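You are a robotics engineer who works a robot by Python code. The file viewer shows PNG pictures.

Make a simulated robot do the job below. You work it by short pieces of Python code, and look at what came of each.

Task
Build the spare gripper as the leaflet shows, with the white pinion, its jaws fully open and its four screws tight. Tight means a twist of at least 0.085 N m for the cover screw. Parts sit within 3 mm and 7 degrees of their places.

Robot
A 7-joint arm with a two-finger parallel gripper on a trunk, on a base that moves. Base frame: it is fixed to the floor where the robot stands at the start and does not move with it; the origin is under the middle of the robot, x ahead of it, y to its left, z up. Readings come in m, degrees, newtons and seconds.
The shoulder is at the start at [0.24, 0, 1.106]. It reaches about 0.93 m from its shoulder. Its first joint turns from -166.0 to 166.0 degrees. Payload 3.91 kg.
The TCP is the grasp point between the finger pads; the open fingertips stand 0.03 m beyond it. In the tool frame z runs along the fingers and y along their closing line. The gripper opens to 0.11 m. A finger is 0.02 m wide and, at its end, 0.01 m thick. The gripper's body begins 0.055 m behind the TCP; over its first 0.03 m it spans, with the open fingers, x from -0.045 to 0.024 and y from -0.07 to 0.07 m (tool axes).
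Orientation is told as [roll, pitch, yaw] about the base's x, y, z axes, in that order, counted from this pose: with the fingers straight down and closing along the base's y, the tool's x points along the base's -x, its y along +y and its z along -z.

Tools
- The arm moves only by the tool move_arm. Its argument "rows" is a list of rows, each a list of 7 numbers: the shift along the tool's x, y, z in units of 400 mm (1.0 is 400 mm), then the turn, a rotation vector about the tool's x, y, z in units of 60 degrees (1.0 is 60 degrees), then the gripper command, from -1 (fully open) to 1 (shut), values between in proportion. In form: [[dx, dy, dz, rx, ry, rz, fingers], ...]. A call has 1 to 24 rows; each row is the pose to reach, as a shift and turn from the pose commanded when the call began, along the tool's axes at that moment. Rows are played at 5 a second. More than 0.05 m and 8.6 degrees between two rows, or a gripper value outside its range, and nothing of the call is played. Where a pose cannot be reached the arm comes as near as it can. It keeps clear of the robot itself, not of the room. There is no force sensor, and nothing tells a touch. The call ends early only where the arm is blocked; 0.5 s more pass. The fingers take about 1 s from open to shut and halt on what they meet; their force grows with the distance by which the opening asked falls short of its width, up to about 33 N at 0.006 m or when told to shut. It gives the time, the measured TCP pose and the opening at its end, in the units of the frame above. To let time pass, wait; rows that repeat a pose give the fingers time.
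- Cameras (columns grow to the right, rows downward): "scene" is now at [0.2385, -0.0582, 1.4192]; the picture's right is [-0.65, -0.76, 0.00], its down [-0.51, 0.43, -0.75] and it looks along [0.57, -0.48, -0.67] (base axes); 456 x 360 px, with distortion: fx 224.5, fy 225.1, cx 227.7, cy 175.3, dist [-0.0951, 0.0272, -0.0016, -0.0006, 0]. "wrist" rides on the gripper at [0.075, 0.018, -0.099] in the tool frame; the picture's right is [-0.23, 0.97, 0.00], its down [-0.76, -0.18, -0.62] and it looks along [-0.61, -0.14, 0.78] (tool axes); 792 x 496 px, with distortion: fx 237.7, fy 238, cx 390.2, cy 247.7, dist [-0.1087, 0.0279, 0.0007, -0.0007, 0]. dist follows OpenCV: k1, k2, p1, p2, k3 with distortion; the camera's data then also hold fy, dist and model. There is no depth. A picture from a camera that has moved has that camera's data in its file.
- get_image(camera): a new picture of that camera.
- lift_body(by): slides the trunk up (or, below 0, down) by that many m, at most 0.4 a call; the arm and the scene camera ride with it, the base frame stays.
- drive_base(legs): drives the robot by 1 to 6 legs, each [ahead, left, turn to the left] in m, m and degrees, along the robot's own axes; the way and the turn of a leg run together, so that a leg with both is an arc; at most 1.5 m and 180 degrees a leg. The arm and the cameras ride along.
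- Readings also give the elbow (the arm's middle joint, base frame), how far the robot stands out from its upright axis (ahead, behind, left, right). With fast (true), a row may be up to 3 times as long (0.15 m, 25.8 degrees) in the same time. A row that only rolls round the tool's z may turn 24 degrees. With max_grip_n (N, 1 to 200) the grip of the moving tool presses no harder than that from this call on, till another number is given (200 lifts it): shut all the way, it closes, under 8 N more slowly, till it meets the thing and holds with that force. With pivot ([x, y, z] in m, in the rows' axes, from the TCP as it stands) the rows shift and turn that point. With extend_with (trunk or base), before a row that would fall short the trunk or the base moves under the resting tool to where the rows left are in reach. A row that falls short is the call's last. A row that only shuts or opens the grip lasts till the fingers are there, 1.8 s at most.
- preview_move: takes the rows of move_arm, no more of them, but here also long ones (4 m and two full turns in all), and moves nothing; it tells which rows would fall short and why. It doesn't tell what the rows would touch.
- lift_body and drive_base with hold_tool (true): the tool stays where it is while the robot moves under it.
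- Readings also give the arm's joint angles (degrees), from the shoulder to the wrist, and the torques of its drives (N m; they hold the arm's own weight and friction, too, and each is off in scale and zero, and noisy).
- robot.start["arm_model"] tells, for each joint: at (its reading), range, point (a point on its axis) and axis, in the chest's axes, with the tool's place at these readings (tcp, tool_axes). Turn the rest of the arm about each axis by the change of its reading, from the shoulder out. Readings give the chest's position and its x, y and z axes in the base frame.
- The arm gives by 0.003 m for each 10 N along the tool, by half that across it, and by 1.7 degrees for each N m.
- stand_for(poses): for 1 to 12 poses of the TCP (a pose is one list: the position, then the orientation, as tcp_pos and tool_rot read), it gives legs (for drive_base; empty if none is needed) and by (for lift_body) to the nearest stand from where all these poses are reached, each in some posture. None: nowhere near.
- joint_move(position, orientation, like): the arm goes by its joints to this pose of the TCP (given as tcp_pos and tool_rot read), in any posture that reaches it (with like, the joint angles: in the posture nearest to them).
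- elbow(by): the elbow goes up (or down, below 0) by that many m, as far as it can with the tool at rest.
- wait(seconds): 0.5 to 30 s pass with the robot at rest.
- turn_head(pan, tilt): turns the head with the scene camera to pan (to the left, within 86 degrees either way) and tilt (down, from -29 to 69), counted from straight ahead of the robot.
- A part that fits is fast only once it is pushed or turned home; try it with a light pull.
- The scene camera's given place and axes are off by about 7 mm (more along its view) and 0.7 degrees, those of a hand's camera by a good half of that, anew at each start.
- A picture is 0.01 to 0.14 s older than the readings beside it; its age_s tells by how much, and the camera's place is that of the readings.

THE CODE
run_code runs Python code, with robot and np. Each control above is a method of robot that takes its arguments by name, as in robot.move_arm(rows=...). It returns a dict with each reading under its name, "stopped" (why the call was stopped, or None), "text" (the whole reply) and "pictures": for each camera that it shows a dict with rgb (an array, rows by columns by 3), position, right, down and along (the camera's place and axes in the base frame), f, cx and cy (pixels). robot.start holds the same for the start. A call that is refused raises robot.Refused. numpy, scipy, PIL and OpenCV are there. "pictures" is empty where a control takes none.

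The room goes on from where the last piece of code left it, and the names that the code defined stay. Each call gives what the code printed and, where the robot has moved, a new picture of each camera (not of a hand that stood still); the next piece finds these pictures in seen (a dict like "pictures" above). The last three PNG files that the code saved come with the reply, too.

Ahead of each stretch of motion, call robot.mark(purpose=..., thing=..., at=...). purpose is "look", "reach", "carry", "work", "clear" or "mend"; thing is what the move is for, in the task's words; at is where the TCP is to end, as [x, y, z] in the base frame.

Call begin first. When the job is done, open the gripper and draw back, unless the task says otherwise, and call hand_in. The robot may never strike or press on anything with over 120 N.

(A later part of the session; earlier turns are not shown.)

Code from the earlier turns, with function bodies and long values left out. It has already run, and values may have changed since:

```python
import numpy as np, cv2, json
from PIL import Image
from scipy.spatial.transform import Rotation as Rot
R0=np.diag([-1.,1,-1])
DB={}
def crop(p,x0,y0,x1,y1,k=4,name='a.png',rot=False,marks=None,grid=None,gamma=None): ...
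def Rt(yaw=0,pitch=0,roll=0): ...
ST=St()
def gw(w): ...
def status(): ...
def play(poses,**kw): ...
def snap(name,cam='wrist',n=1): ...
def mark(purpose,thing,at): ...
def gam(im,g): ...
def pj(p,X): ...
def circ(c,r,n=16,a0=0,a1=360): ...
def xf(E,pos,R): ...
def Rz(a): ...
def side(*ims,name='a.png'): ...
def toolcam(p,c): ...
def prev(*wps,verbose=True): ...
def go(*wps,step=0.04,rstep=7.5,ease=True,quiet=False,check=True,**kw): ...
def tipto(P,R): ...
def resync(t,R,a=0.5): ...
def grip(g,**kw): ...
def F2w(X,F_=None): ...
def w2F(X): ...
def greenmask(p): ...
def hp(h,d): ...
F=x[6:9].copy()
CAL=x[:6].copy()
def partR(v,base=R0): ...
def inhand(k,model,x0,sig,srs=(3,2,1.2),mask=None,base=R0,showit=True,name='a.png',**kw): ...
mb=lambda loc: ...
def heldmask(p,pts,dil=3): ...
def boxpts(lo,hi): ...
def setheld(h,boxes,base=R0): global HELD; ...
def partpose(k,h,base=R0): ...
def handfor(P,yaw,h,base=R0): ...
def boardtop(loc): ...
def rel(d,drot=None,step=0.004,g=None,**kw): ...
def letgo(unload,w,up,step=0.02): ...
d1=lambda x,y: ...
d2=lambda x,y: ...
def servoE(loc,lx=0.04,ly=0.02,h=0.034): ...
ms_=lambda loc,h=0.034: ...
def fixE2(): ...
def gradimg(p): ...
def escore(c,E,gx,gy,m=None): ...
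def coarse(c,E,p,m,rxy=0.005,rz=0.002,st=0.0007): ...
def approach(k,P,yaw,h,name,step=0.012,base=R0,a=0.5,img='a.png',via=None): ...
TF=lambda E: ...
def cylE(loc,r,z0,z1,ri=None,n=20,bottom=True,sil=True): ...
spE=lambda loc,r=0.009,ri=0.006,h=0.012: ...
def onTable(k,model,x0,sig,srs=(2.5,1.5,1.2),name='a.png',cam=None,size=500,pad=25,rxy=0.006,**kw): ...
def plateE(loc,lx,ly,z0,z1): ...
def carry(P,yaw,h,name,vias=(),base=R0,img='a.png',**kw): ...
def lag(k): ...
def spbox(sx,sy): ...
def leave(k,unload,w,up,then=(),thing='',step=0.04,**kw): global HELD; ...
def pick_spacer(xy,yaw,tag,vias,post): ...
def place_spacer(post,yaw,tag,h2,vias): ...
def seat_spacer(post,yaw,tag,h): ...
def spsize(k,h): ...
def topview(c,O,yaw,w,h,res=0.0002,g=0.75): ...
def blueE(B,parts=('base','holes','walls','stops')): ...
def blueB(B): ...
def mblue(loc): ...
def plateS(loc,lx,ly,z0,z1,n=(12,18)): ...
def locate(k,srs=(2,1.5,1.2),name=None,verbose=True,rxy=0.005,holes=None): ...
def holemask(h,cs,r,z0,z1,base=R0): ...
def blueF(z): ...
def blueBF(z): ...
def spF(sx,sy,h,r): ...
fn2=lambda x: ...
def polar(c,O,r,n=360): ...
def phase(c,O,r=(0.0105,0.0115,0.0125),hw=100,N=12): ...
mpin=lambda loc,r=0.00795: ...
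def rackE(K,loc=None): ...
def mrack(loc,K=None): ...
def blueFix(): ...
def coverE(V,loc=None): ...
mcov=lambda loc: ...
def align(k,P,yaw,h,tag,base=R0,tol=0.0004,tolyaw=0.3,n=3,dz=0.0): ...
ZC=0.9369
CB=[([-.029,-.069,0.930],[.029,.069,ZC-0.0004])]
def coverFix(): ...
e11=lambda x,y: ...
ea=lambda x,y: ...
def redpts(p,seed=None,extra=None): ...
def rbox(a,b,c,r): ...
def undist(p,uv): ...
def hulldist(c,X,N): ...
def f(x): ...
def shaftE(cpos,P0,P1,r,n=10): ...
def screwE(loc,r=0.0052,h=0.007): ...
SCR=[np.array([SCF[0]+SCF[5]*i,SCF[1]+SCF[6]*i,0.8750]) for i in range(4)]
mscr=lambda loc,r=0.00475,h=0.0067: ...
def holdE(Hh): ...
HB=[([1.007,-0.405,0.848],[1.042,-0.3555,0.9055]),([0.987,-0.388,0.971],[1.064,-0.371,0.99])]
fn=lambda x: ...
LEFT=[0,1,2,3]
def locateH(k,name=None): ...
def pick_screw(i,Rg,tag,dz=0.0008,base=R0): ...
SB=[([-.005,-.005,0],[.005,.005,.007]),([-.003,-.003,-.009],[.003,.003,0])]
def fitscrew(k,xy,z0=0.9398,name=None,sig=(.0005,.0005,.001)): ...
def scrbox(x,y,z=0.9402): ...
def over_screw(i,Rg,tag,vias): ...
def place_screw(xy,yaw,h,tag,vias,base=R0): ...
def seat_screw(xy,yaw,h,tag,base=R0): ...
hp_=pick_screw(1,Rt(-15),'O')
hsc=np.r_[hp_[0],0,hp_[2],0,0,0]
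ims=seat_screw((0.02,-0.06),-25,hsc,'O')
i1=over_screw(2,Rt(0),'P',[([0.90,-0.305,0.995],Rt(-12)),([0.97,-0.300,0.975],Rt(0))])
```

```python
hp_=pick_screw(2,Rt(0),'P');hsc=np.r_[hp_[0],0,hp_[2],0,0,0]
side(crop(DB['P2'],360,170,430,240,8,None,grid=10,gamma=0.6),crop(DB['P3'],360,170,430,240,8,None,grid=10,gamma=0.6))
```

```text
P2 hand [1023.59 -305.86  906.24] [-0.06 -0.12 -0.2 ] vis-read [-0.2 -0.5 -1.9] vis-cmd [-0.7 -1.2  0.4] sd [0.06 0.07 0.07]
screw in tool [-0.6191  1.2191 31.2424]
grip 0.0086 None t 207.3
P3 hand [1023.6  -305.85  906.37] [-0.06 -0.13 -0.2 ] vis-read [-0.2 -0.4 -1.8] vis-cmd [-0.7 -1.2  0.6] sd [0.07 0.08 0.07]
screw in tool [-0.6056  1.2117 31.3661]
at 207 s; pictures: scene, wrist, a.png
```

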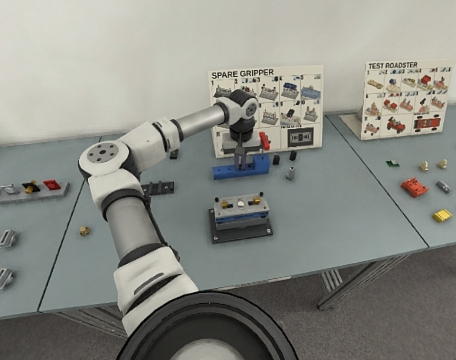

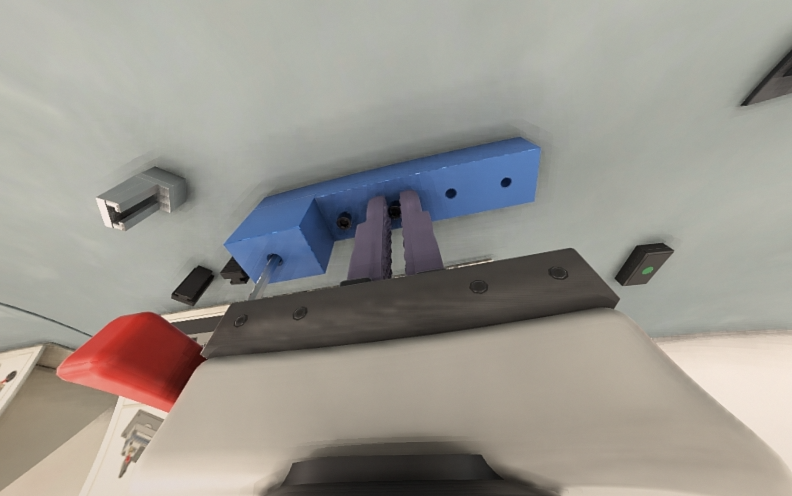

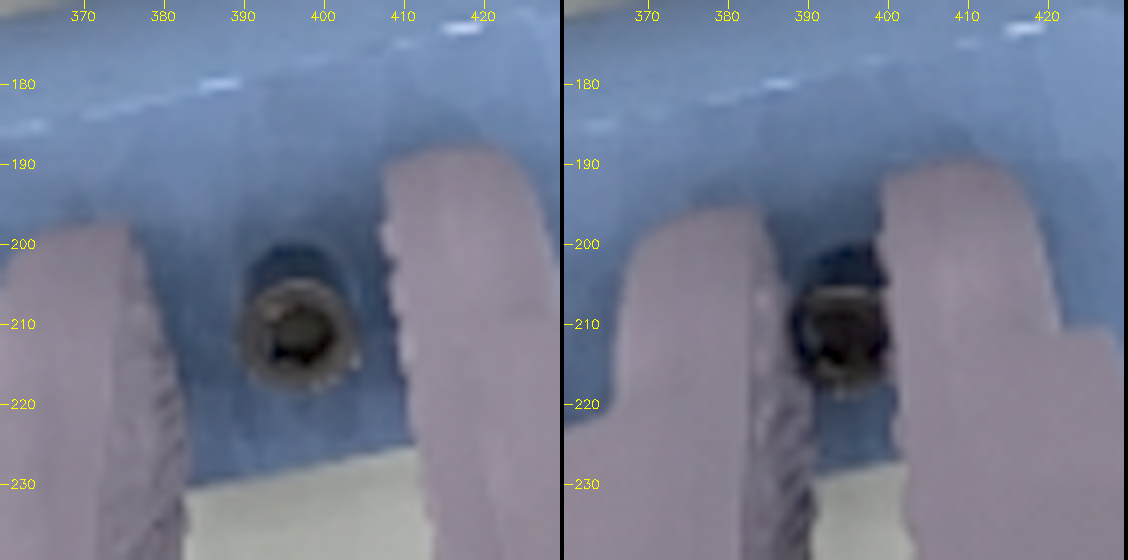

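```python
ims=place_screw((-0.02,0.06),-10,hsc,'P',[([0.97,-0.29,0.985],Rt(0)),([0.83,-0.222,1.0],)])
side(*ims)
x,im=inhand('P4',mscr,hsc,[.001,.001,.001,3,3,0],name='b.png')
```

```text
P4 hand(F) [-20.93  59.58 986.91] rpy(F) [-0.03 -0.03 -9.96] vis-read [-0.   1.3 -1.3] [-0.03 -0.04  0.  ] vis-cmd [-0.3 -0.5 -0.4] n 219 rms 0.3
  part(F) mm [-20.33  59.46 955.54] rpy [-0.03 -0.03 -9.96]
n 11 / 38 med|r| 0.3 rms 0.48
P4 pos [-0.7849  0.3774 31.5859] rot [-0.02  4.38  0.  ] [] sd [0.49 0.27 0.85] [2.89 2.42 0.  ]
at 210 s; pictures: scene, wrist, a.png, b.png
```

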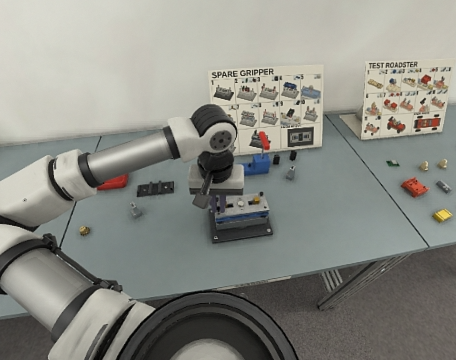

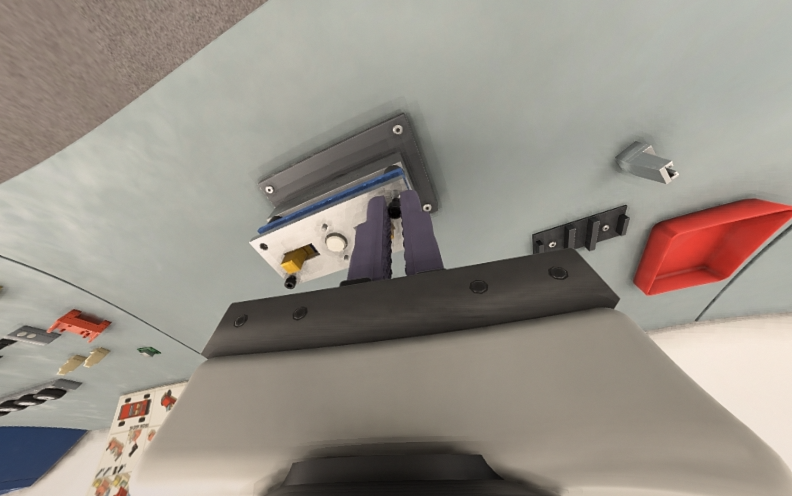

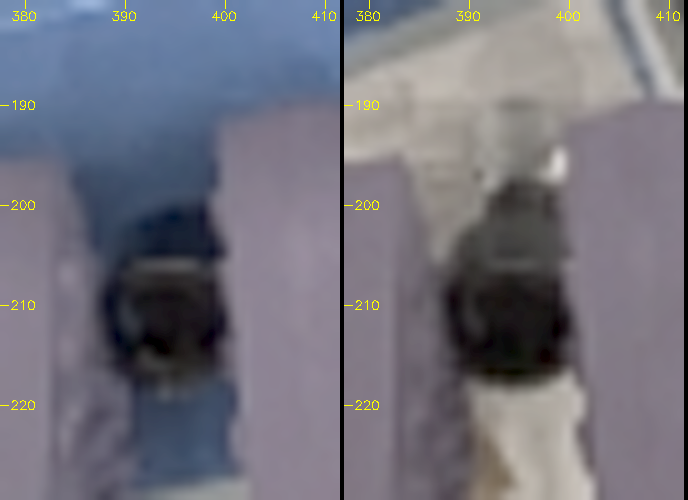

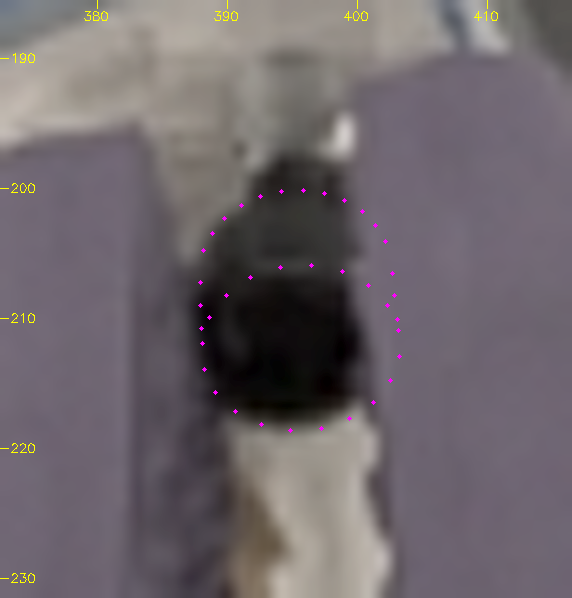

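```python
ks=[k for k in DB if k[0] in 'NO'];print(ks)
ims=[]
for k in ['N4','O4','P4']:
    if k in DB:
        tc=toolcam(DB[k],CAL);E=xf(np.vstack([circ([0,0,-0.008],0.0025,12),circ([0,0,0.0067],0.00475,16)]),hsc[:3],R0)
        ims.append(crop(DB[k],380,184,410,224,14,None,grid=10,gamma=0.5,marks=pj(tc,E[:,:3])))
side(*ims)
```

```text
['N1', 'N2', 'N3', 'N4', 'N5', 'N6', 'N7', 'N8', 'O1', 'O2', 'O3', 'O4', 'O5', 'O6', 'O7']
at 210 s; pictures: a.png
```

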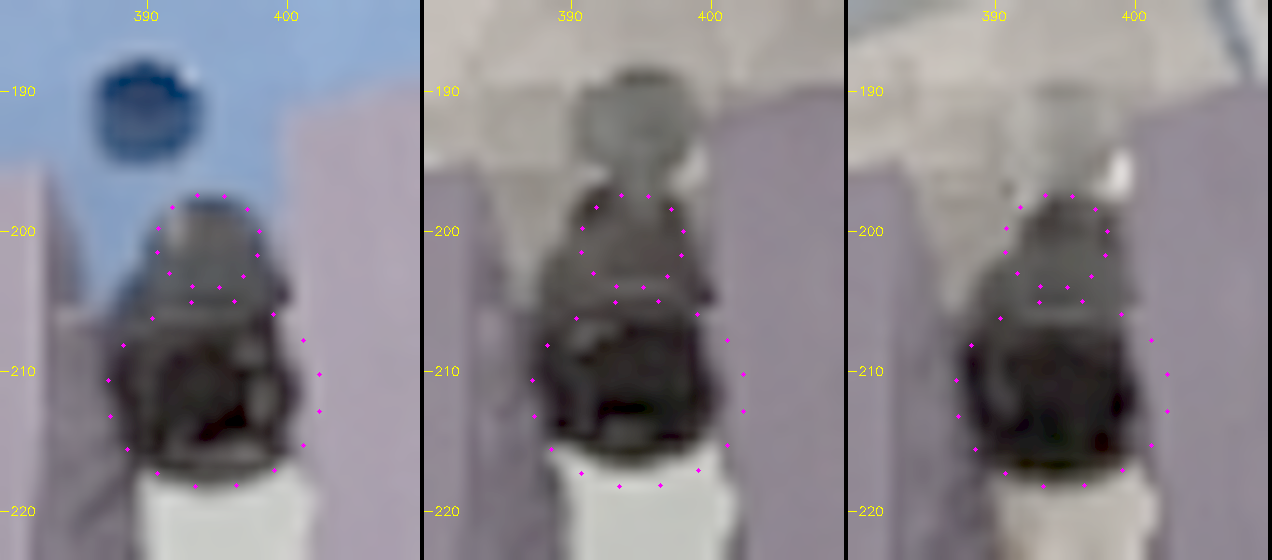

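```python
hsc[1]=0.0005
side(*seat_screw((-0.02,0.06),-10,hsc,'P'))
```

```text
P5 hand(F) [-20.16  60.12 973.47] rpy(F) [-0.05 -0.01 -9.98] vis-read [-1.5  1.1 -1.3] [ 0.02 -0.01 -0.03] vis-cmd [ 0.5  0.5 -0.6] n 184 rms 0.33
   tau [-0.7, 10.43, -7.95, -0.72, 0.19, -0.02, 0.07] w 0.0086
  part(F) mm [-19.48  60.48 942.1 ] rpy [-0.05 -0.01 -9.98]
  part(F) mm [-19.48  60.48 942.1 ] rpy [-0.05 -0.01 -9.98]
P6 hand(F) [-20.21  60.03 972.58] rpy(F) [ 0.05  0.   -9.99] vis-read [-1.   0.6 -2. ] [ 0.03  0.02 -0.03] vis-cmd [0.8 0.8 1.1] n 181 rms 0.34
  part(F) mm [-19.52  60.44 941.21] rpy [ 0.05  0.   -9.99]
P7 hand(F) [-21.02  60.31 994.12] rpy(F) [ 0.   -0.02 -9.97] vis-read [-1.3  0.3 -1.4] [ 0.03  0.03 -0.11] vis-cmd [0.  1.  0.4] n 191 rms 0.32
n 35 / 38 med|r| 0.23 rms 0.34
P7 pos [ 808.14 -211.93  939.89] yaw 0.0 dims [] sd [0.27 0.12 0.59] 0.0
   screw F [-19.96  59.86 939.89]
at 214 s; pictures: scene, wrist, a.png
```

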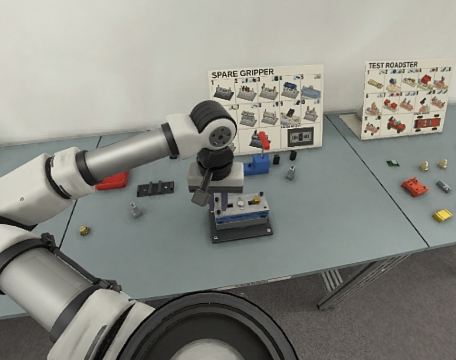

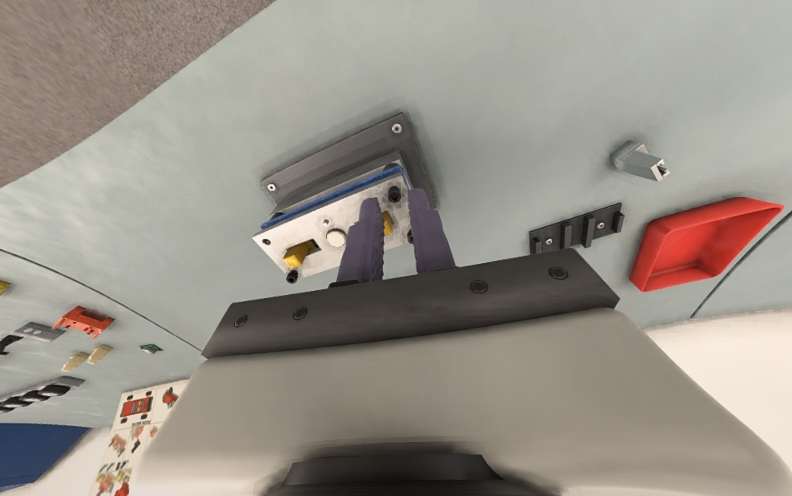

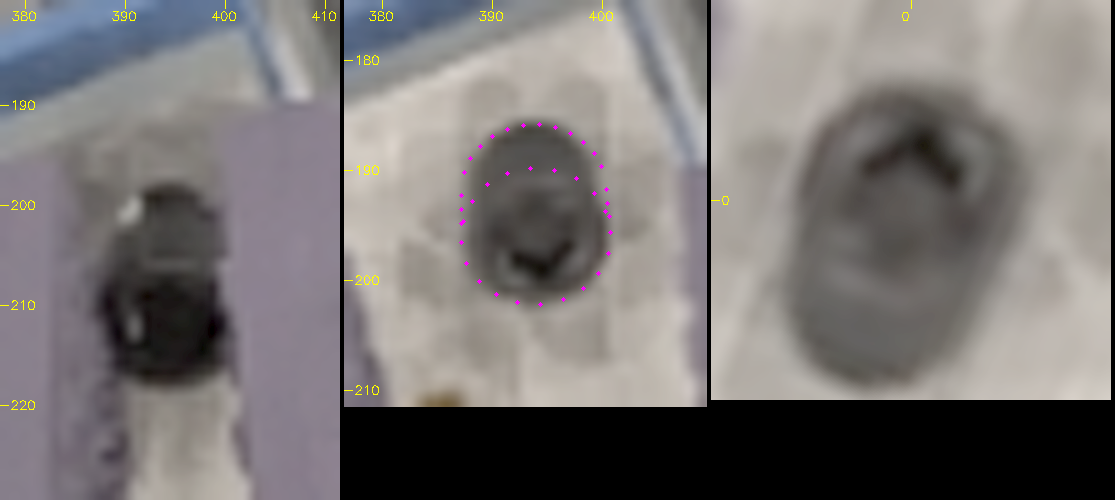

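```python
Rx=lambda a:Rot.from_euler('x',a,degrees=True).as_matrix()
Rg=Rx(-15)@Rt(270)
def bodyclear(t,R):
    g=np.array([[x,y,z] for x in np.linspace(-.045,.024,8) for y in np.linspace(-.055,.055,12) for z in np.linspace(-.085,-.055,4)]+[[x,y,z] for x in(-.01,.01) for y in(-.022,0,.022) for z in np.linspace(-.055,.03,18)])@R.T+t
    return [round(1e3*np.linalg.norm(np.maximum(np.maximum(np.array(lo)-g,g-np.array(hi)),0),axis=1).min(),1) for lo,hi in HB]
tg=tipto(SCR[3]+[0,0,0.003],Rg);print(tg,[bodyclear(tg+[0,0,z],Rg) for z in(0,0.01,0.02,0.04,0.06)])
t=tipto(SCR[3]+[0,0.003,0.034],Rg)
wps=[([0.84,-0.22,1.02],Rt(30),gw(0.021)),([0.90,-0.24,1.03],Rt(130)),([0.97,-0.275,1.01],Rx(-8)@Rt(230)),(t+[-0.005,0.012,0.03],Rg),(t,)]
print(prev(*wps))
```

```text
[ 1.0245 -0.3319  0.907 ] [[np.float64(6.2), np.float64(9.9)], [np.float64(6.2), np.float64(9.9)], [np.float64(6.2), np.float64(10.0)], [np.float64(16.3), np.float64(23.9)], [np.float64(35.6), np.float64(28.8)]]
PREVIEW every row is in reach
True
at 214 s; pictures: scene, wrist
```

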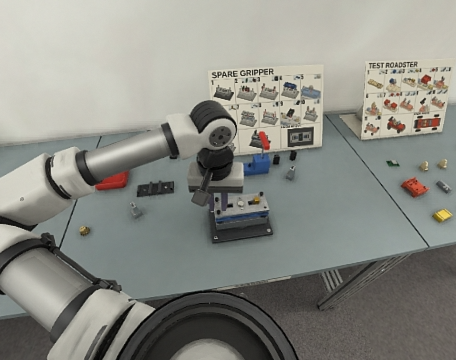

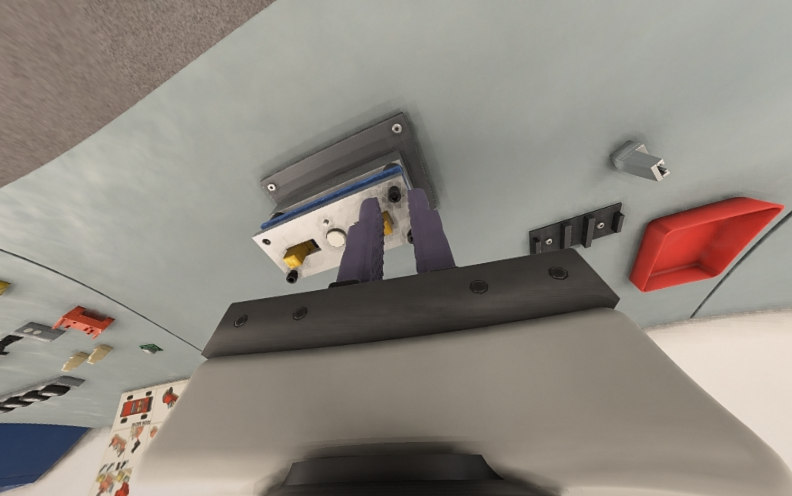

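```python
mark('reach','screw',tg)
t=tipto(SCR[3]+[0,0.002,0.028],Rg)
wps=[([0.84,-0.22,1.02],Rt(30),gw(0.021)),([0.90,-0.24,1.03],Rt(130)),([0.97,-0.275,1.01],Rx(-8)@Rt(230)),(t+[-0.005,0.012,0.03],Rg),(t,)]
go(*wps,rstep=8.2);snap('Q1');locateH('Q1',name='a.png')
xs,i1=onTable('Q1',mscr,np.r_[SCR[3],0],[.002,.002,0,0],name='b.png',cam=DB['Q1']['cam'],rxy=0)
print(bodyclear(*DB['Q1']['loc']))
```

```text
t 222.0 tcp [ 1.0252 -0.3305  0.9359] rpy [  0.1  -15.   -90.05] w 0.0204 err_mm [ 0.7 -0.6  3.9] rot [-0.   -0.1  -0.02] stop None
   q [-34.5, 103.9, 100.9, 91.7, 66.8, 67.0, -141.8] tau [-0.34, 15.63, -10.02, -1.26, 0.1, -0.24, 0.02] elbow [ 0.792 -0.008  1.195]
Q1 hand [1024.2  -327.73  934.89] [  0.11 -14.96 -90.09] vis-read [-0.9  3.5 -1. ] vis-cmd [-0.3  2.2  2.9] sd [0.12 0.22 0.21]
n 36 / 38 med|r| 0.25 rms 0.39
Q1 pos [1024.27 -339.69  875.  ] yaw 0.0 dims [] sd [0.1  0.09 0.  ] 0.0
[np.float64(10.8), np.float64(17.0)]
at 222 s; pictures: scene, wrist, a.png, b.png
```

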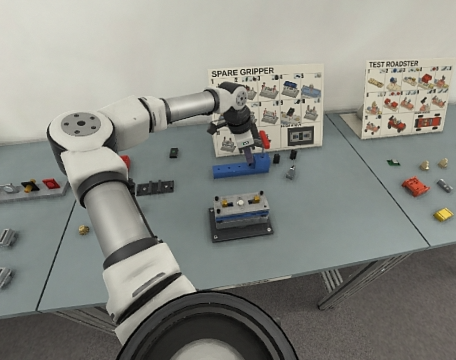

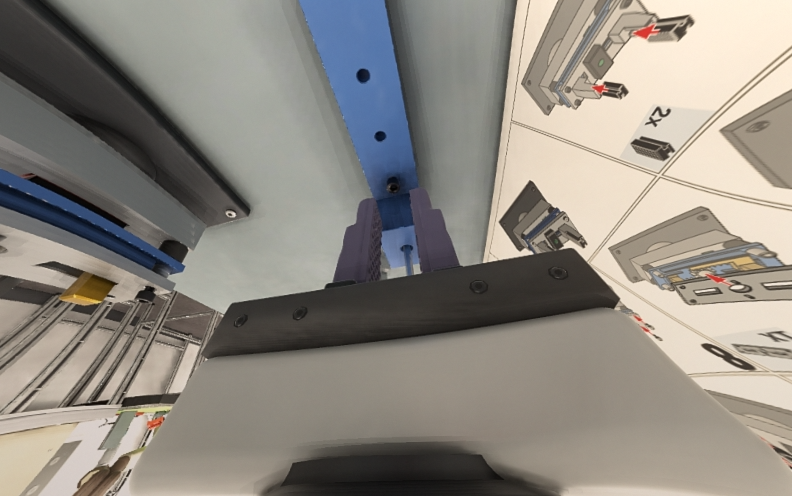

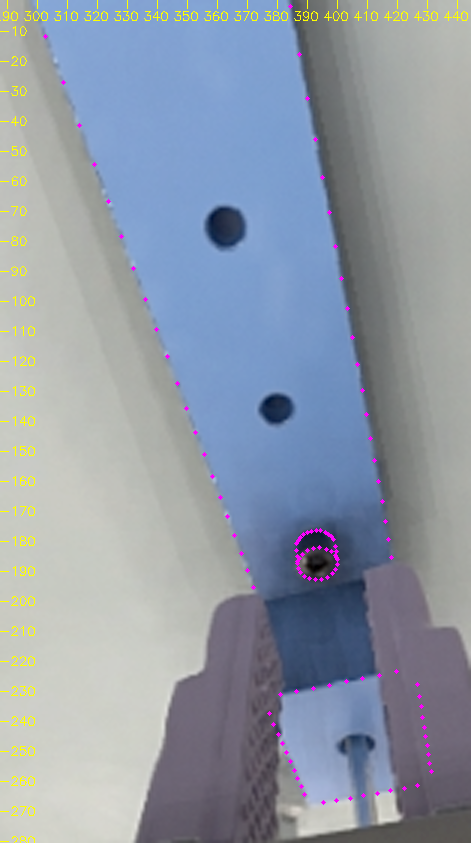

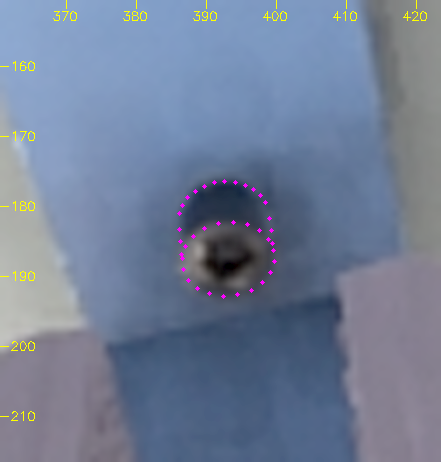

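```python
resync(*DB['Q1']['loc'],a=0.4);t=tipto(SCR[3]+[-0.0002,-0.001,0.0030],Rg)
go((t+[0,0.0005,0.008],Rg,gw(0.018)),(t,),step=0.009,quiet=True);snap('Q2');t_,R_=locateH('Q2',name='a.png')
hp_=R_.T@(SCR[3]-t_);print('screw in tool',hp_*1e3,bodyclear(t_,R_),'low corner',(t_+R_@[0.01,0,0.03])[2],ST.r['joint torques'])
crop(DB['Q2'],360,170,430,240,10,'b.png',grid=10,gamma=0.6);
```

```text
Q2 hand [1025.75 -333.94  907.3 ] [  0.11 -14.98 -90.1 ] vis-read [-0.3  3.5 -1.2] vis-cmd [ 1.4 -1.   0.3] sd [0.09 0.26 0.21]
screw in tool [ 2.8031 -1.2972 32.6863] [np.float64(4.1), np.float64(7.8)] low corner 0.8757378035708828 [-0.24, 15.33, -8.92, -0.56, 0.15, -0.17, -0.01]
at 223 s; pictures: scene, wrist, a.png, b.png
```

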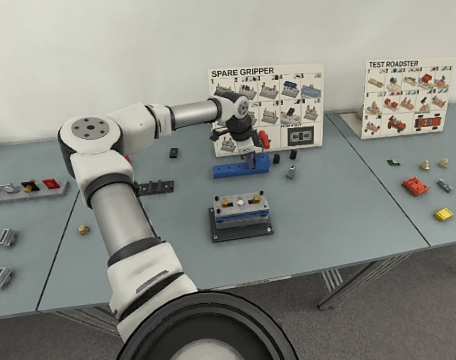

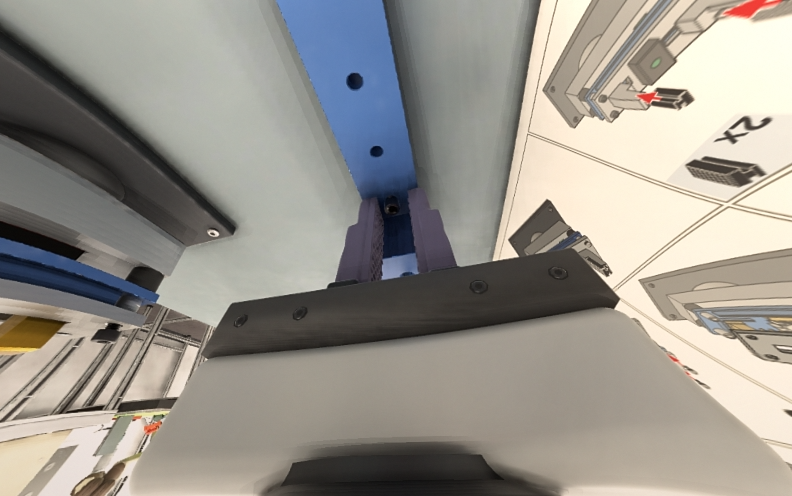

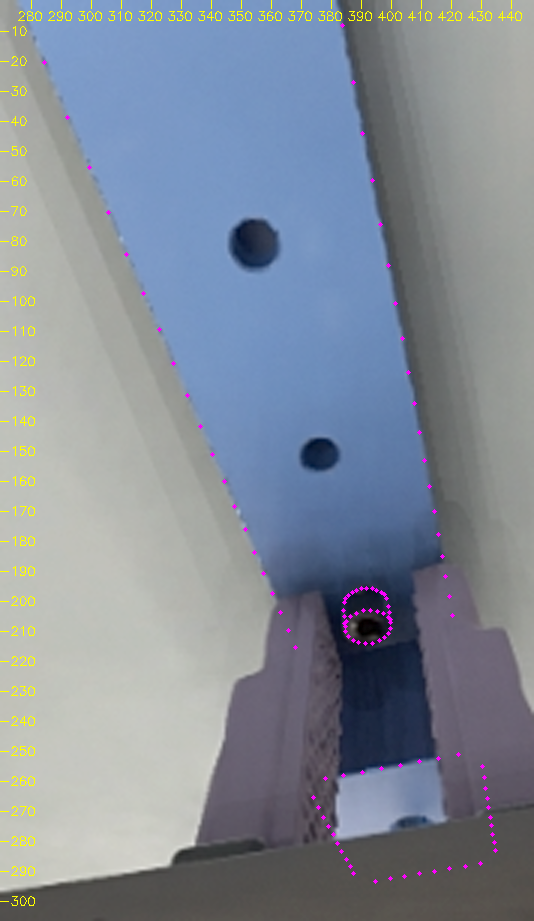

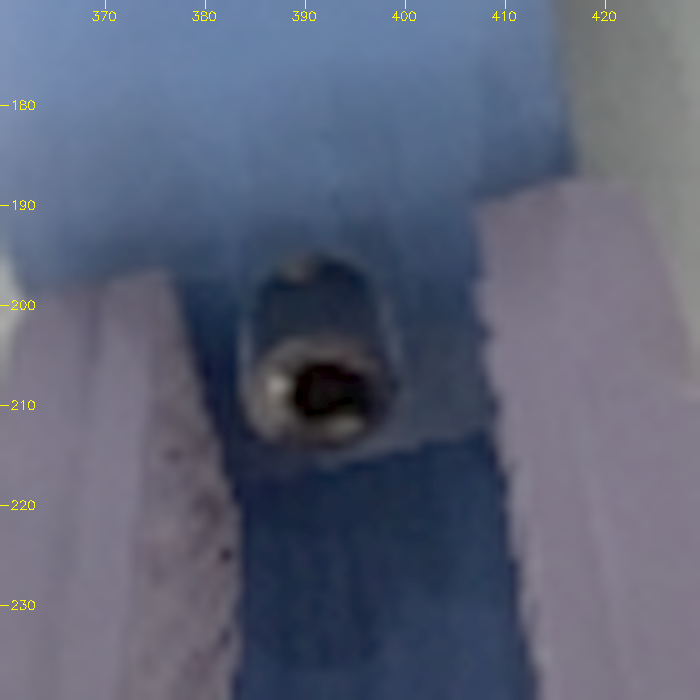

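```python
p_=ST.p+[-0.0014,0,-0.0002]
play([(p_,ST.R,gw(0.015)),(p_,ST.R,gw(0.014))]);grip(1);snap('Q3');t_,R_=locateH('Q3');hp_=R_.T@(SCR[3]-t_);print('screw in tool',hp_*1e3)
BQ=R_.T.copy();hq=np.r_[hp_[0],0,hp_[2],0,0,0]
x,im=inhand('Q3',mscr,hq,[.001,.001,.001,3,3,0],name='b.png',base=BQ)
```

```text
grip 0.0088 None t 224.6
Q3 hand [1023.47 -332.83  907.48] [  0.11 -15.09 -90.12] vis-read [-0.6  2.4 -1.2] vis-cmd [0.6 0.1 0.7] sd [0.09 0.31 0.23]
screw in tool [ 1.8397  0.9856 33.1446]
n 18 / 38 med|r| 0.19 rms 0.64
Q3 pos [ 1.6995 -0.006  32.8375] rot [-2.98 -1.46  0.  ] [] sd [0.51 0.26 0.84] [1.89 2.37 0.  ]
at 225 s; pictures: scene, wrist, b.png
```

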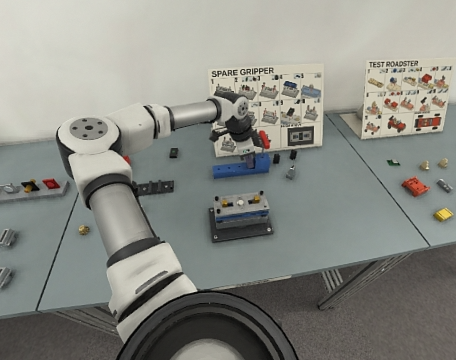

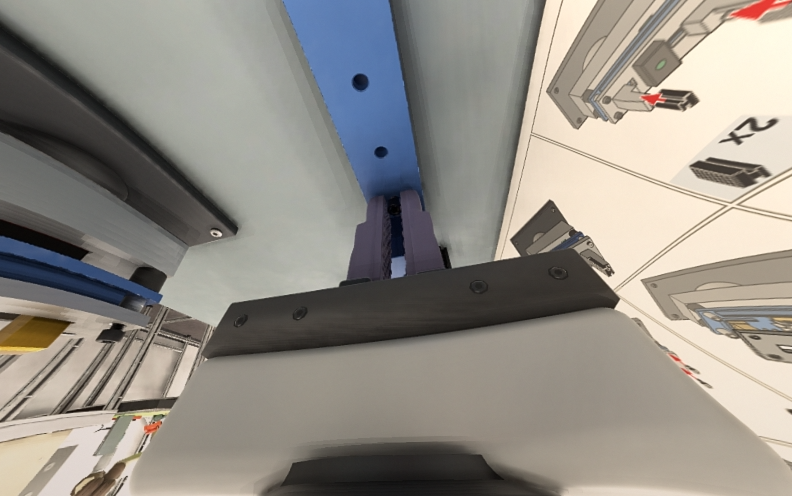

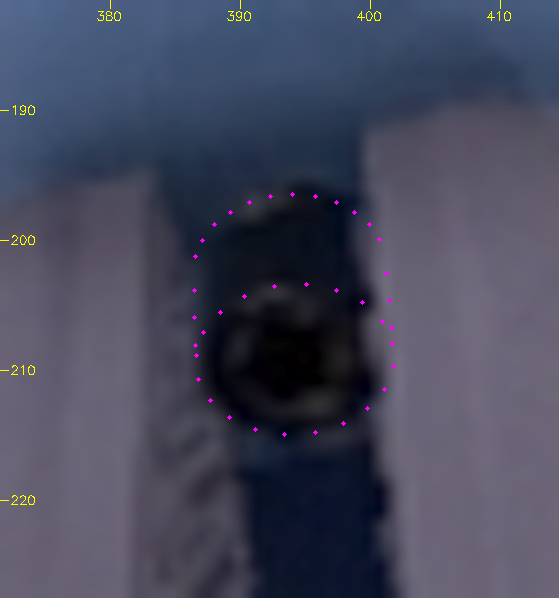

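```python
LEFT.remove(3);hq=np.r_[0.0018,0,0.033,0,0,0]
R1=ST.R.copy()
ims=place_screw((-0.02,-0.06),-50,hq,'Q',[([1.012,-0.315,0.97],R1),([0.93,-0.315,1.005],Rz(-25)@R1),([0.822,-0.325,1.003],)],base=BQ)
tc=toolcam(DB['Q4'],CAL);E=xf(np.vstack([circ([0,0,-0.008],0.0025,12),circ([0,0,0.0067],0.00475,16)]),hq[:3],BQ)
side(*ims,crop(DB['Q4'],380,180,410,224,14,None,grid=10,gamma=0.5,marks=pj(tc,E[:,:3])))
```

```text
Q4 hand(F) [-12.43 -56.35 985.84] rpy(F) [   0.03  -15.25 -140.13] vis-read [ 0.9  2.5 -2.1] [-0.01  0.28 -0.09] vis-cmd [ 2.4 -0.8 -2.4] n 143 rms 0.27
  part(F) mm [-17.75 -60.81 953.53] rpy [ -0.16   0.08 -50.04]
at 227 s; pictures: scene, wrist, a.png
```

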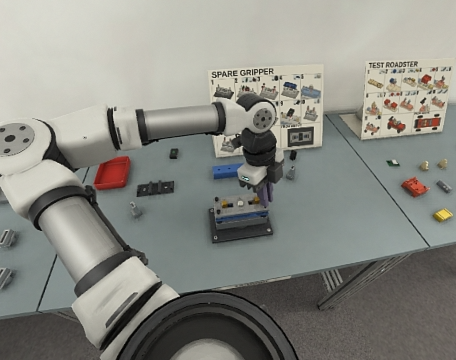

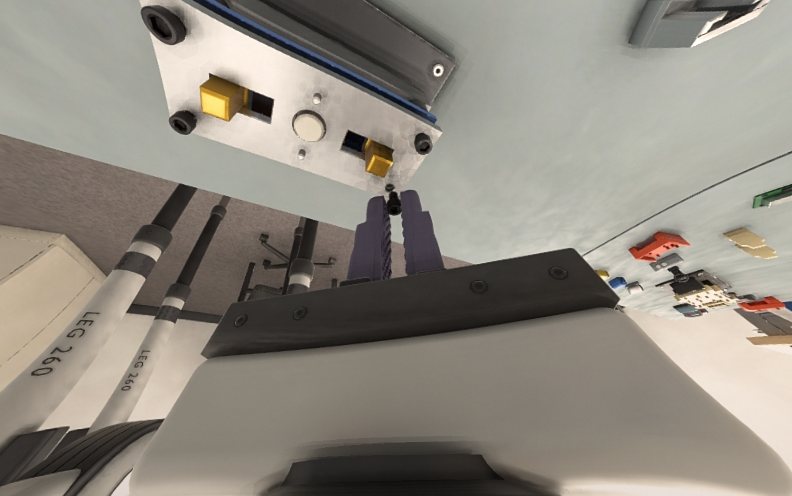

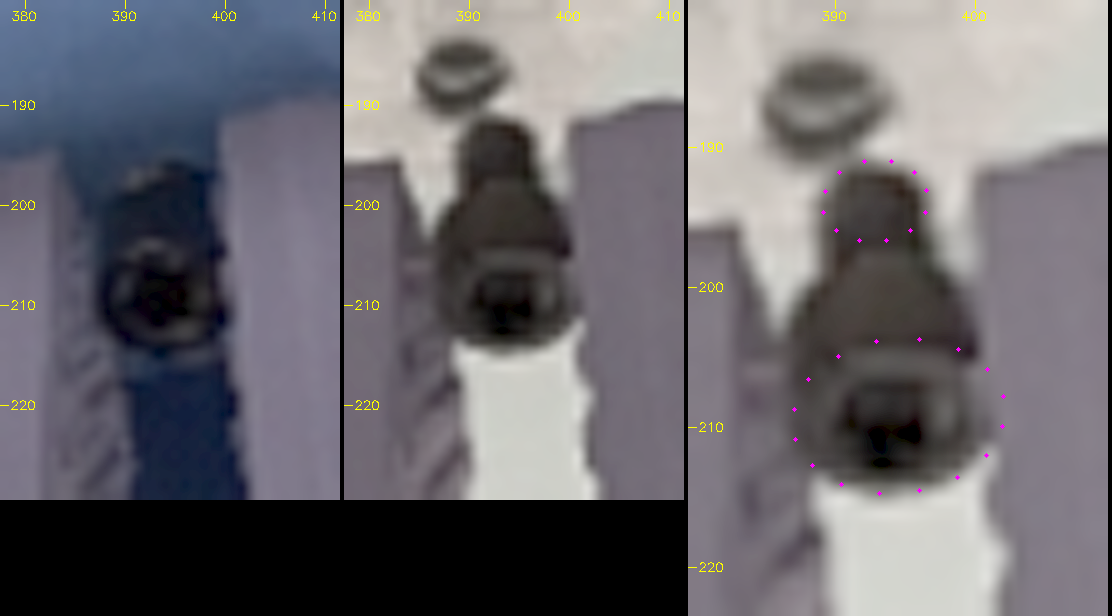

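```python
approach('Q4',[-0.02,-0.06,ZC+0.0105],-50,hq,'Q4b',step=0.004,img='a.png',base=BQ)
crop(DB['Q4b'],378,180,412,230,12,'b.png',grid=10,gamma=0.6);
```

```text
Q4b hand(F) [-15.62 -55.38 980.28] rpy(F) [   0.02  -15.29 -140.14] vis-read [ 1.7  2.9 -1.4] [-0.05  0.35 -0.07] vis-cmd [-0.8  0.2  0.5] n 136 rms 0.33
   tau [-0.42, 11.21, -8.62, -1.03, 0.01, -0.18, -0.03] w 0.0088
  part(F) mm [-20.96 -59.85 947.97] rpy [ -0.2    0.08 -50.04]
at 228 s; pictures: scene, wrist, a.png, b.png
```

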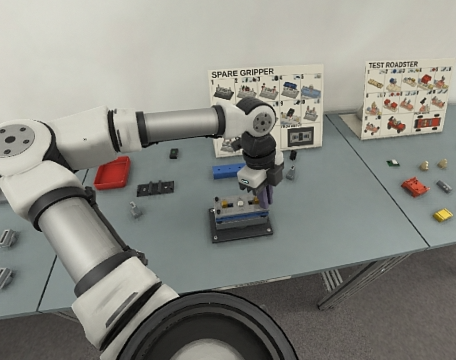

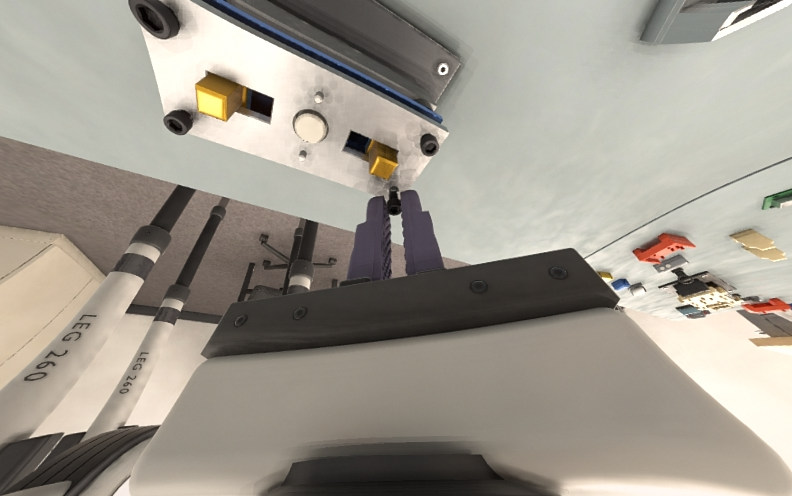

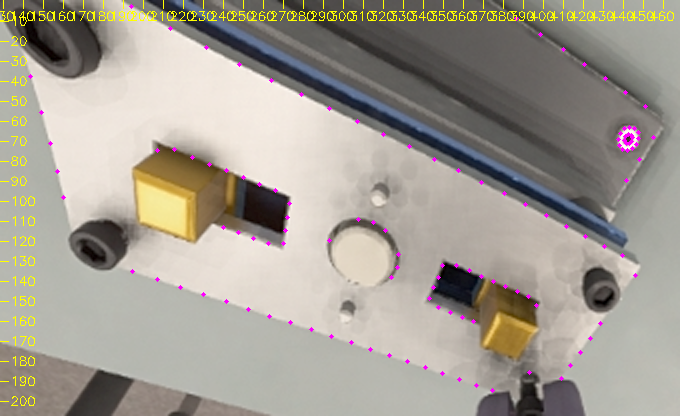

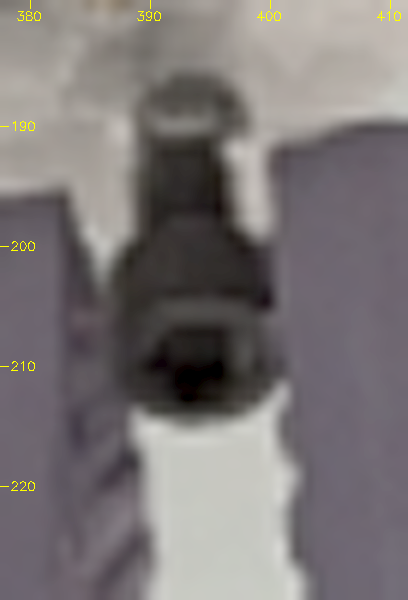

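```python
rel([0.0006,-0.0001,-0.0055],step=0.002,quiet=True);snap('Q5');locate('Q5');P,_=partpose('Q5',hq,BQ);print(lag('Q5'),ST.r['joint torques'])
x,im=inhand('Q5',mscr,hq,[.001,.001,.001,3,3,0],name='b.png',base=BQ)
```

```text
Q5 hand(F) [-14.89 -55.73 974.98] rpy(F) [   0.13  -15.18 -140.11] vis-read [ 1.3  1.9 -1.8] [-0.02  0.22  0.  ] vis-cmd [-0.7 -0.1  0.8] n 134 rms 0.35
  part(F) mm [-20.14 -60.22 942.66] rpy [ -0.09  -0.02 -49.99]
[-0.7067 -0.0801  0.7523] [0.02, 10.78, -8.64, -0.8, 0.02, -0.12, 0.04]
n 12 / 38 med|r| 0.1 rms 0.16
Q5 pos [ 1.4478  0.1886 33.2329] rot [ 1.2  -1.86  0.  ] [] sd [0.48 0.26 0.84] [1.39 2.2  0.  ]
at 229 s; pictures: scene, wrist, b.png
```

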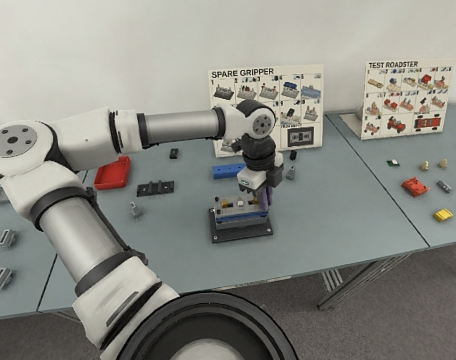

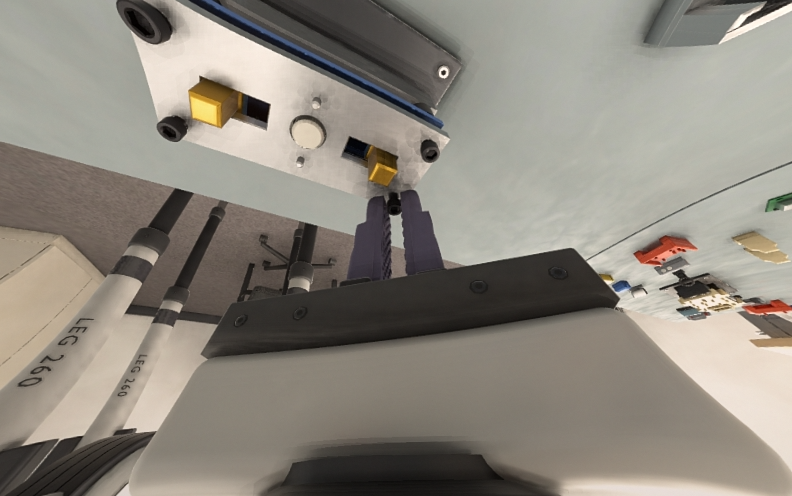

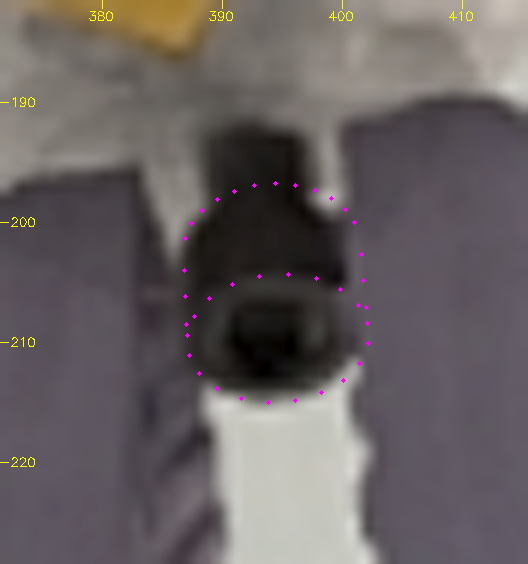

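```python
xy=(-0.02,-0.06)
rel([0.0001,0.0002,-0.0030],step=0.0015,quiet=True);snap('Q6');locate('Q6');P,_=partpose('Q6',hq,BQ);print(lag('Q6'),ST.r['joint torques'])
assert P[2]<0.9415
leave('Q6',0.0003,0.017,0.022,thing='screw');snap('Q7');locate('Q7');P,im=fitscrew('Q7',xy,0.9402,sig=(.0004,.0004,.001));CB.append(scrbox(*xy))
side(crop(DB['Q6'],378,180,412,230,10,None,grid=10,gamma=0.6),im,topview(DB['Q7']['cam'],F2w(P+[0,0,0.0067]),F[2],0.016,0.016,0.00004,0.5))
side(*[topview(DB['Q7']['cam'],F2w([x,y,0.9467]),F[2],0.016,0.016,0.00005,0.5) for x,y in[(.02,.06),(.02,-.06),(-.02,.06),(-.02,-.06)]],name='b.png')
```

```text
Q6 hand(F) [-15.26 -55.69 971.06] rpy(F) [   0.11  -15.1  -140.29] vis-read [ 2.   2.8 -2.1] [-0.04  0.09 -0.18] vis-cmd [-1.2 -0.2 -0.2] n 130 rms 0.36
  part(F) mm [-20.5  -60.12 938.73] rpy [ -0.02  -0.   -50.17]
[-1.1769 -0.2373 -0.1754] [0.24, 11.45, -8.85, -1.6, 0.07, -0.14, 0.0]
Q7 hand(F) [-14.07 -55.77 994.4 ] rpy(F) [   0.04  -15.07 -140.28] vis-read [ 1.2  3.  -1.7] [ 0.    0.14 -0.23] vis-cmd [ 0.  -0.3  0.9] n 150 rms 0.3
n 36 / 38 med|r| 0.23 rms 0.46
Q7 pos [ 809.09 -331.72  939.65] yaw 0.0 dims [] sd [0.29 0.19 0.43] 0.0
   screw F [-20.2  -59.94 939.65]
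at 233 s; pictures: scene, wrist, a.png, b.png
```

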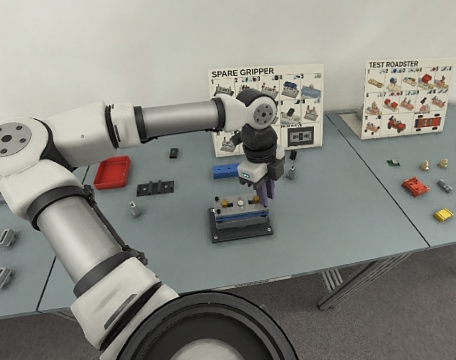

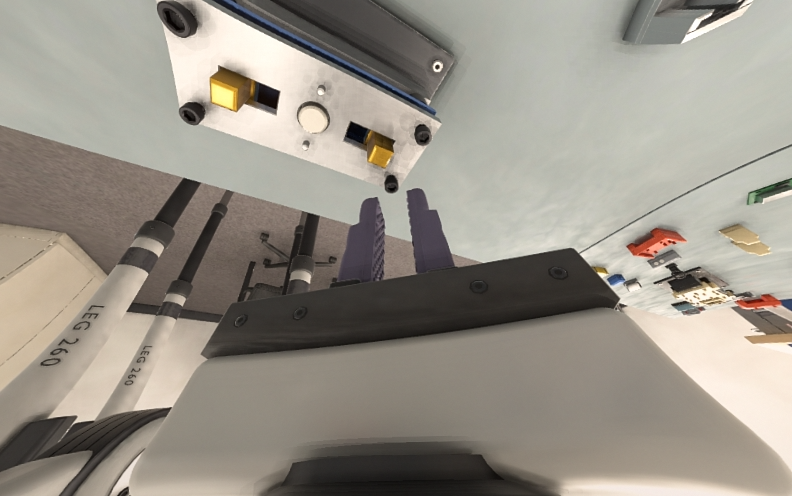

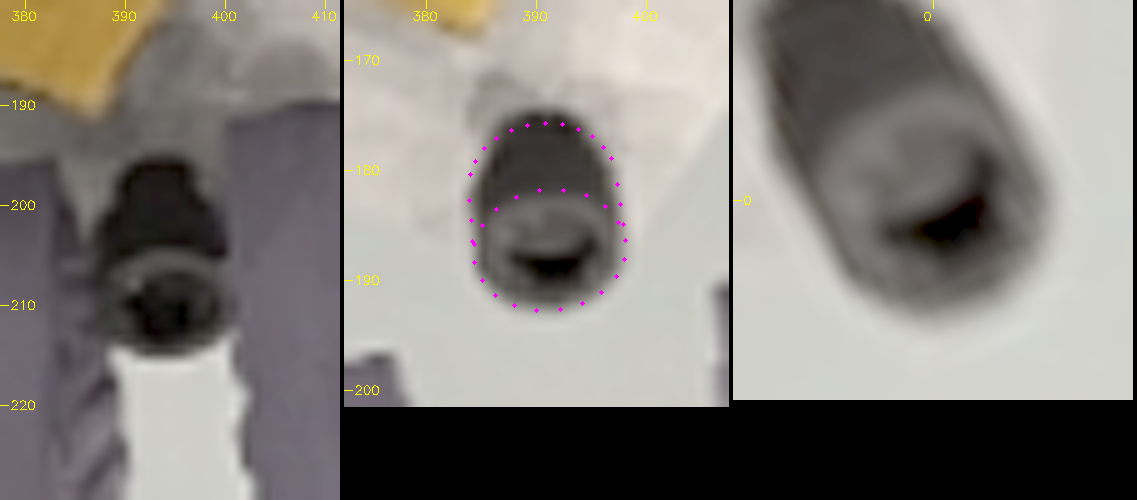

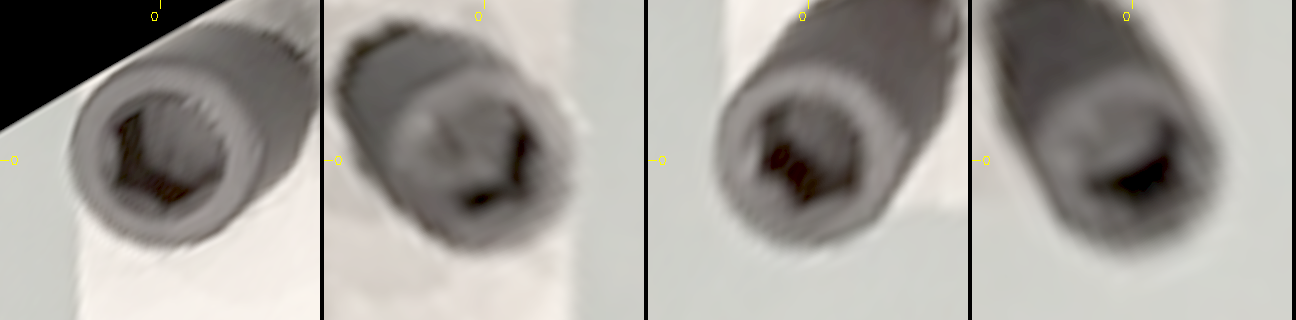

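```python
SXY=[(.02,.06),(.02,-.06),(-.02,.06),(-.02,-.06)]
def sockview(k,xy,z=0.9467,ph=None,g=0.45,res=0.00003,af=0.005):
    im=topview(DB[k]['cam'],F2w([xy[0],xy[1],z]),F[2],0.012,0.012,res,g).copy()
    if ph is not None:
        r=af/np.sqrt(3)/res;c=0.006/res
        for a in np.radians(ph+np.arange(6)*60): cv2.circle(im,(int(c-r*np.sin(a)),int(c-r*np.cos(a))),3,(255,0,255),-1)
    return im
PH=[7,-10,-10,10]
rows=[np.hstack([sockview(k,xy,ph=ph) for xy,ph in zip(SXY,PH)]) for k in['Q4','Q4b','Q7']]
Image.fromarray(np.vstack(rows)).save('a.png')
crop(DB['Q4'],130,0,200,55,14,'b.png',gamma=0.5);
```

```text
at 233 s; pictures: a.png, b.png
```

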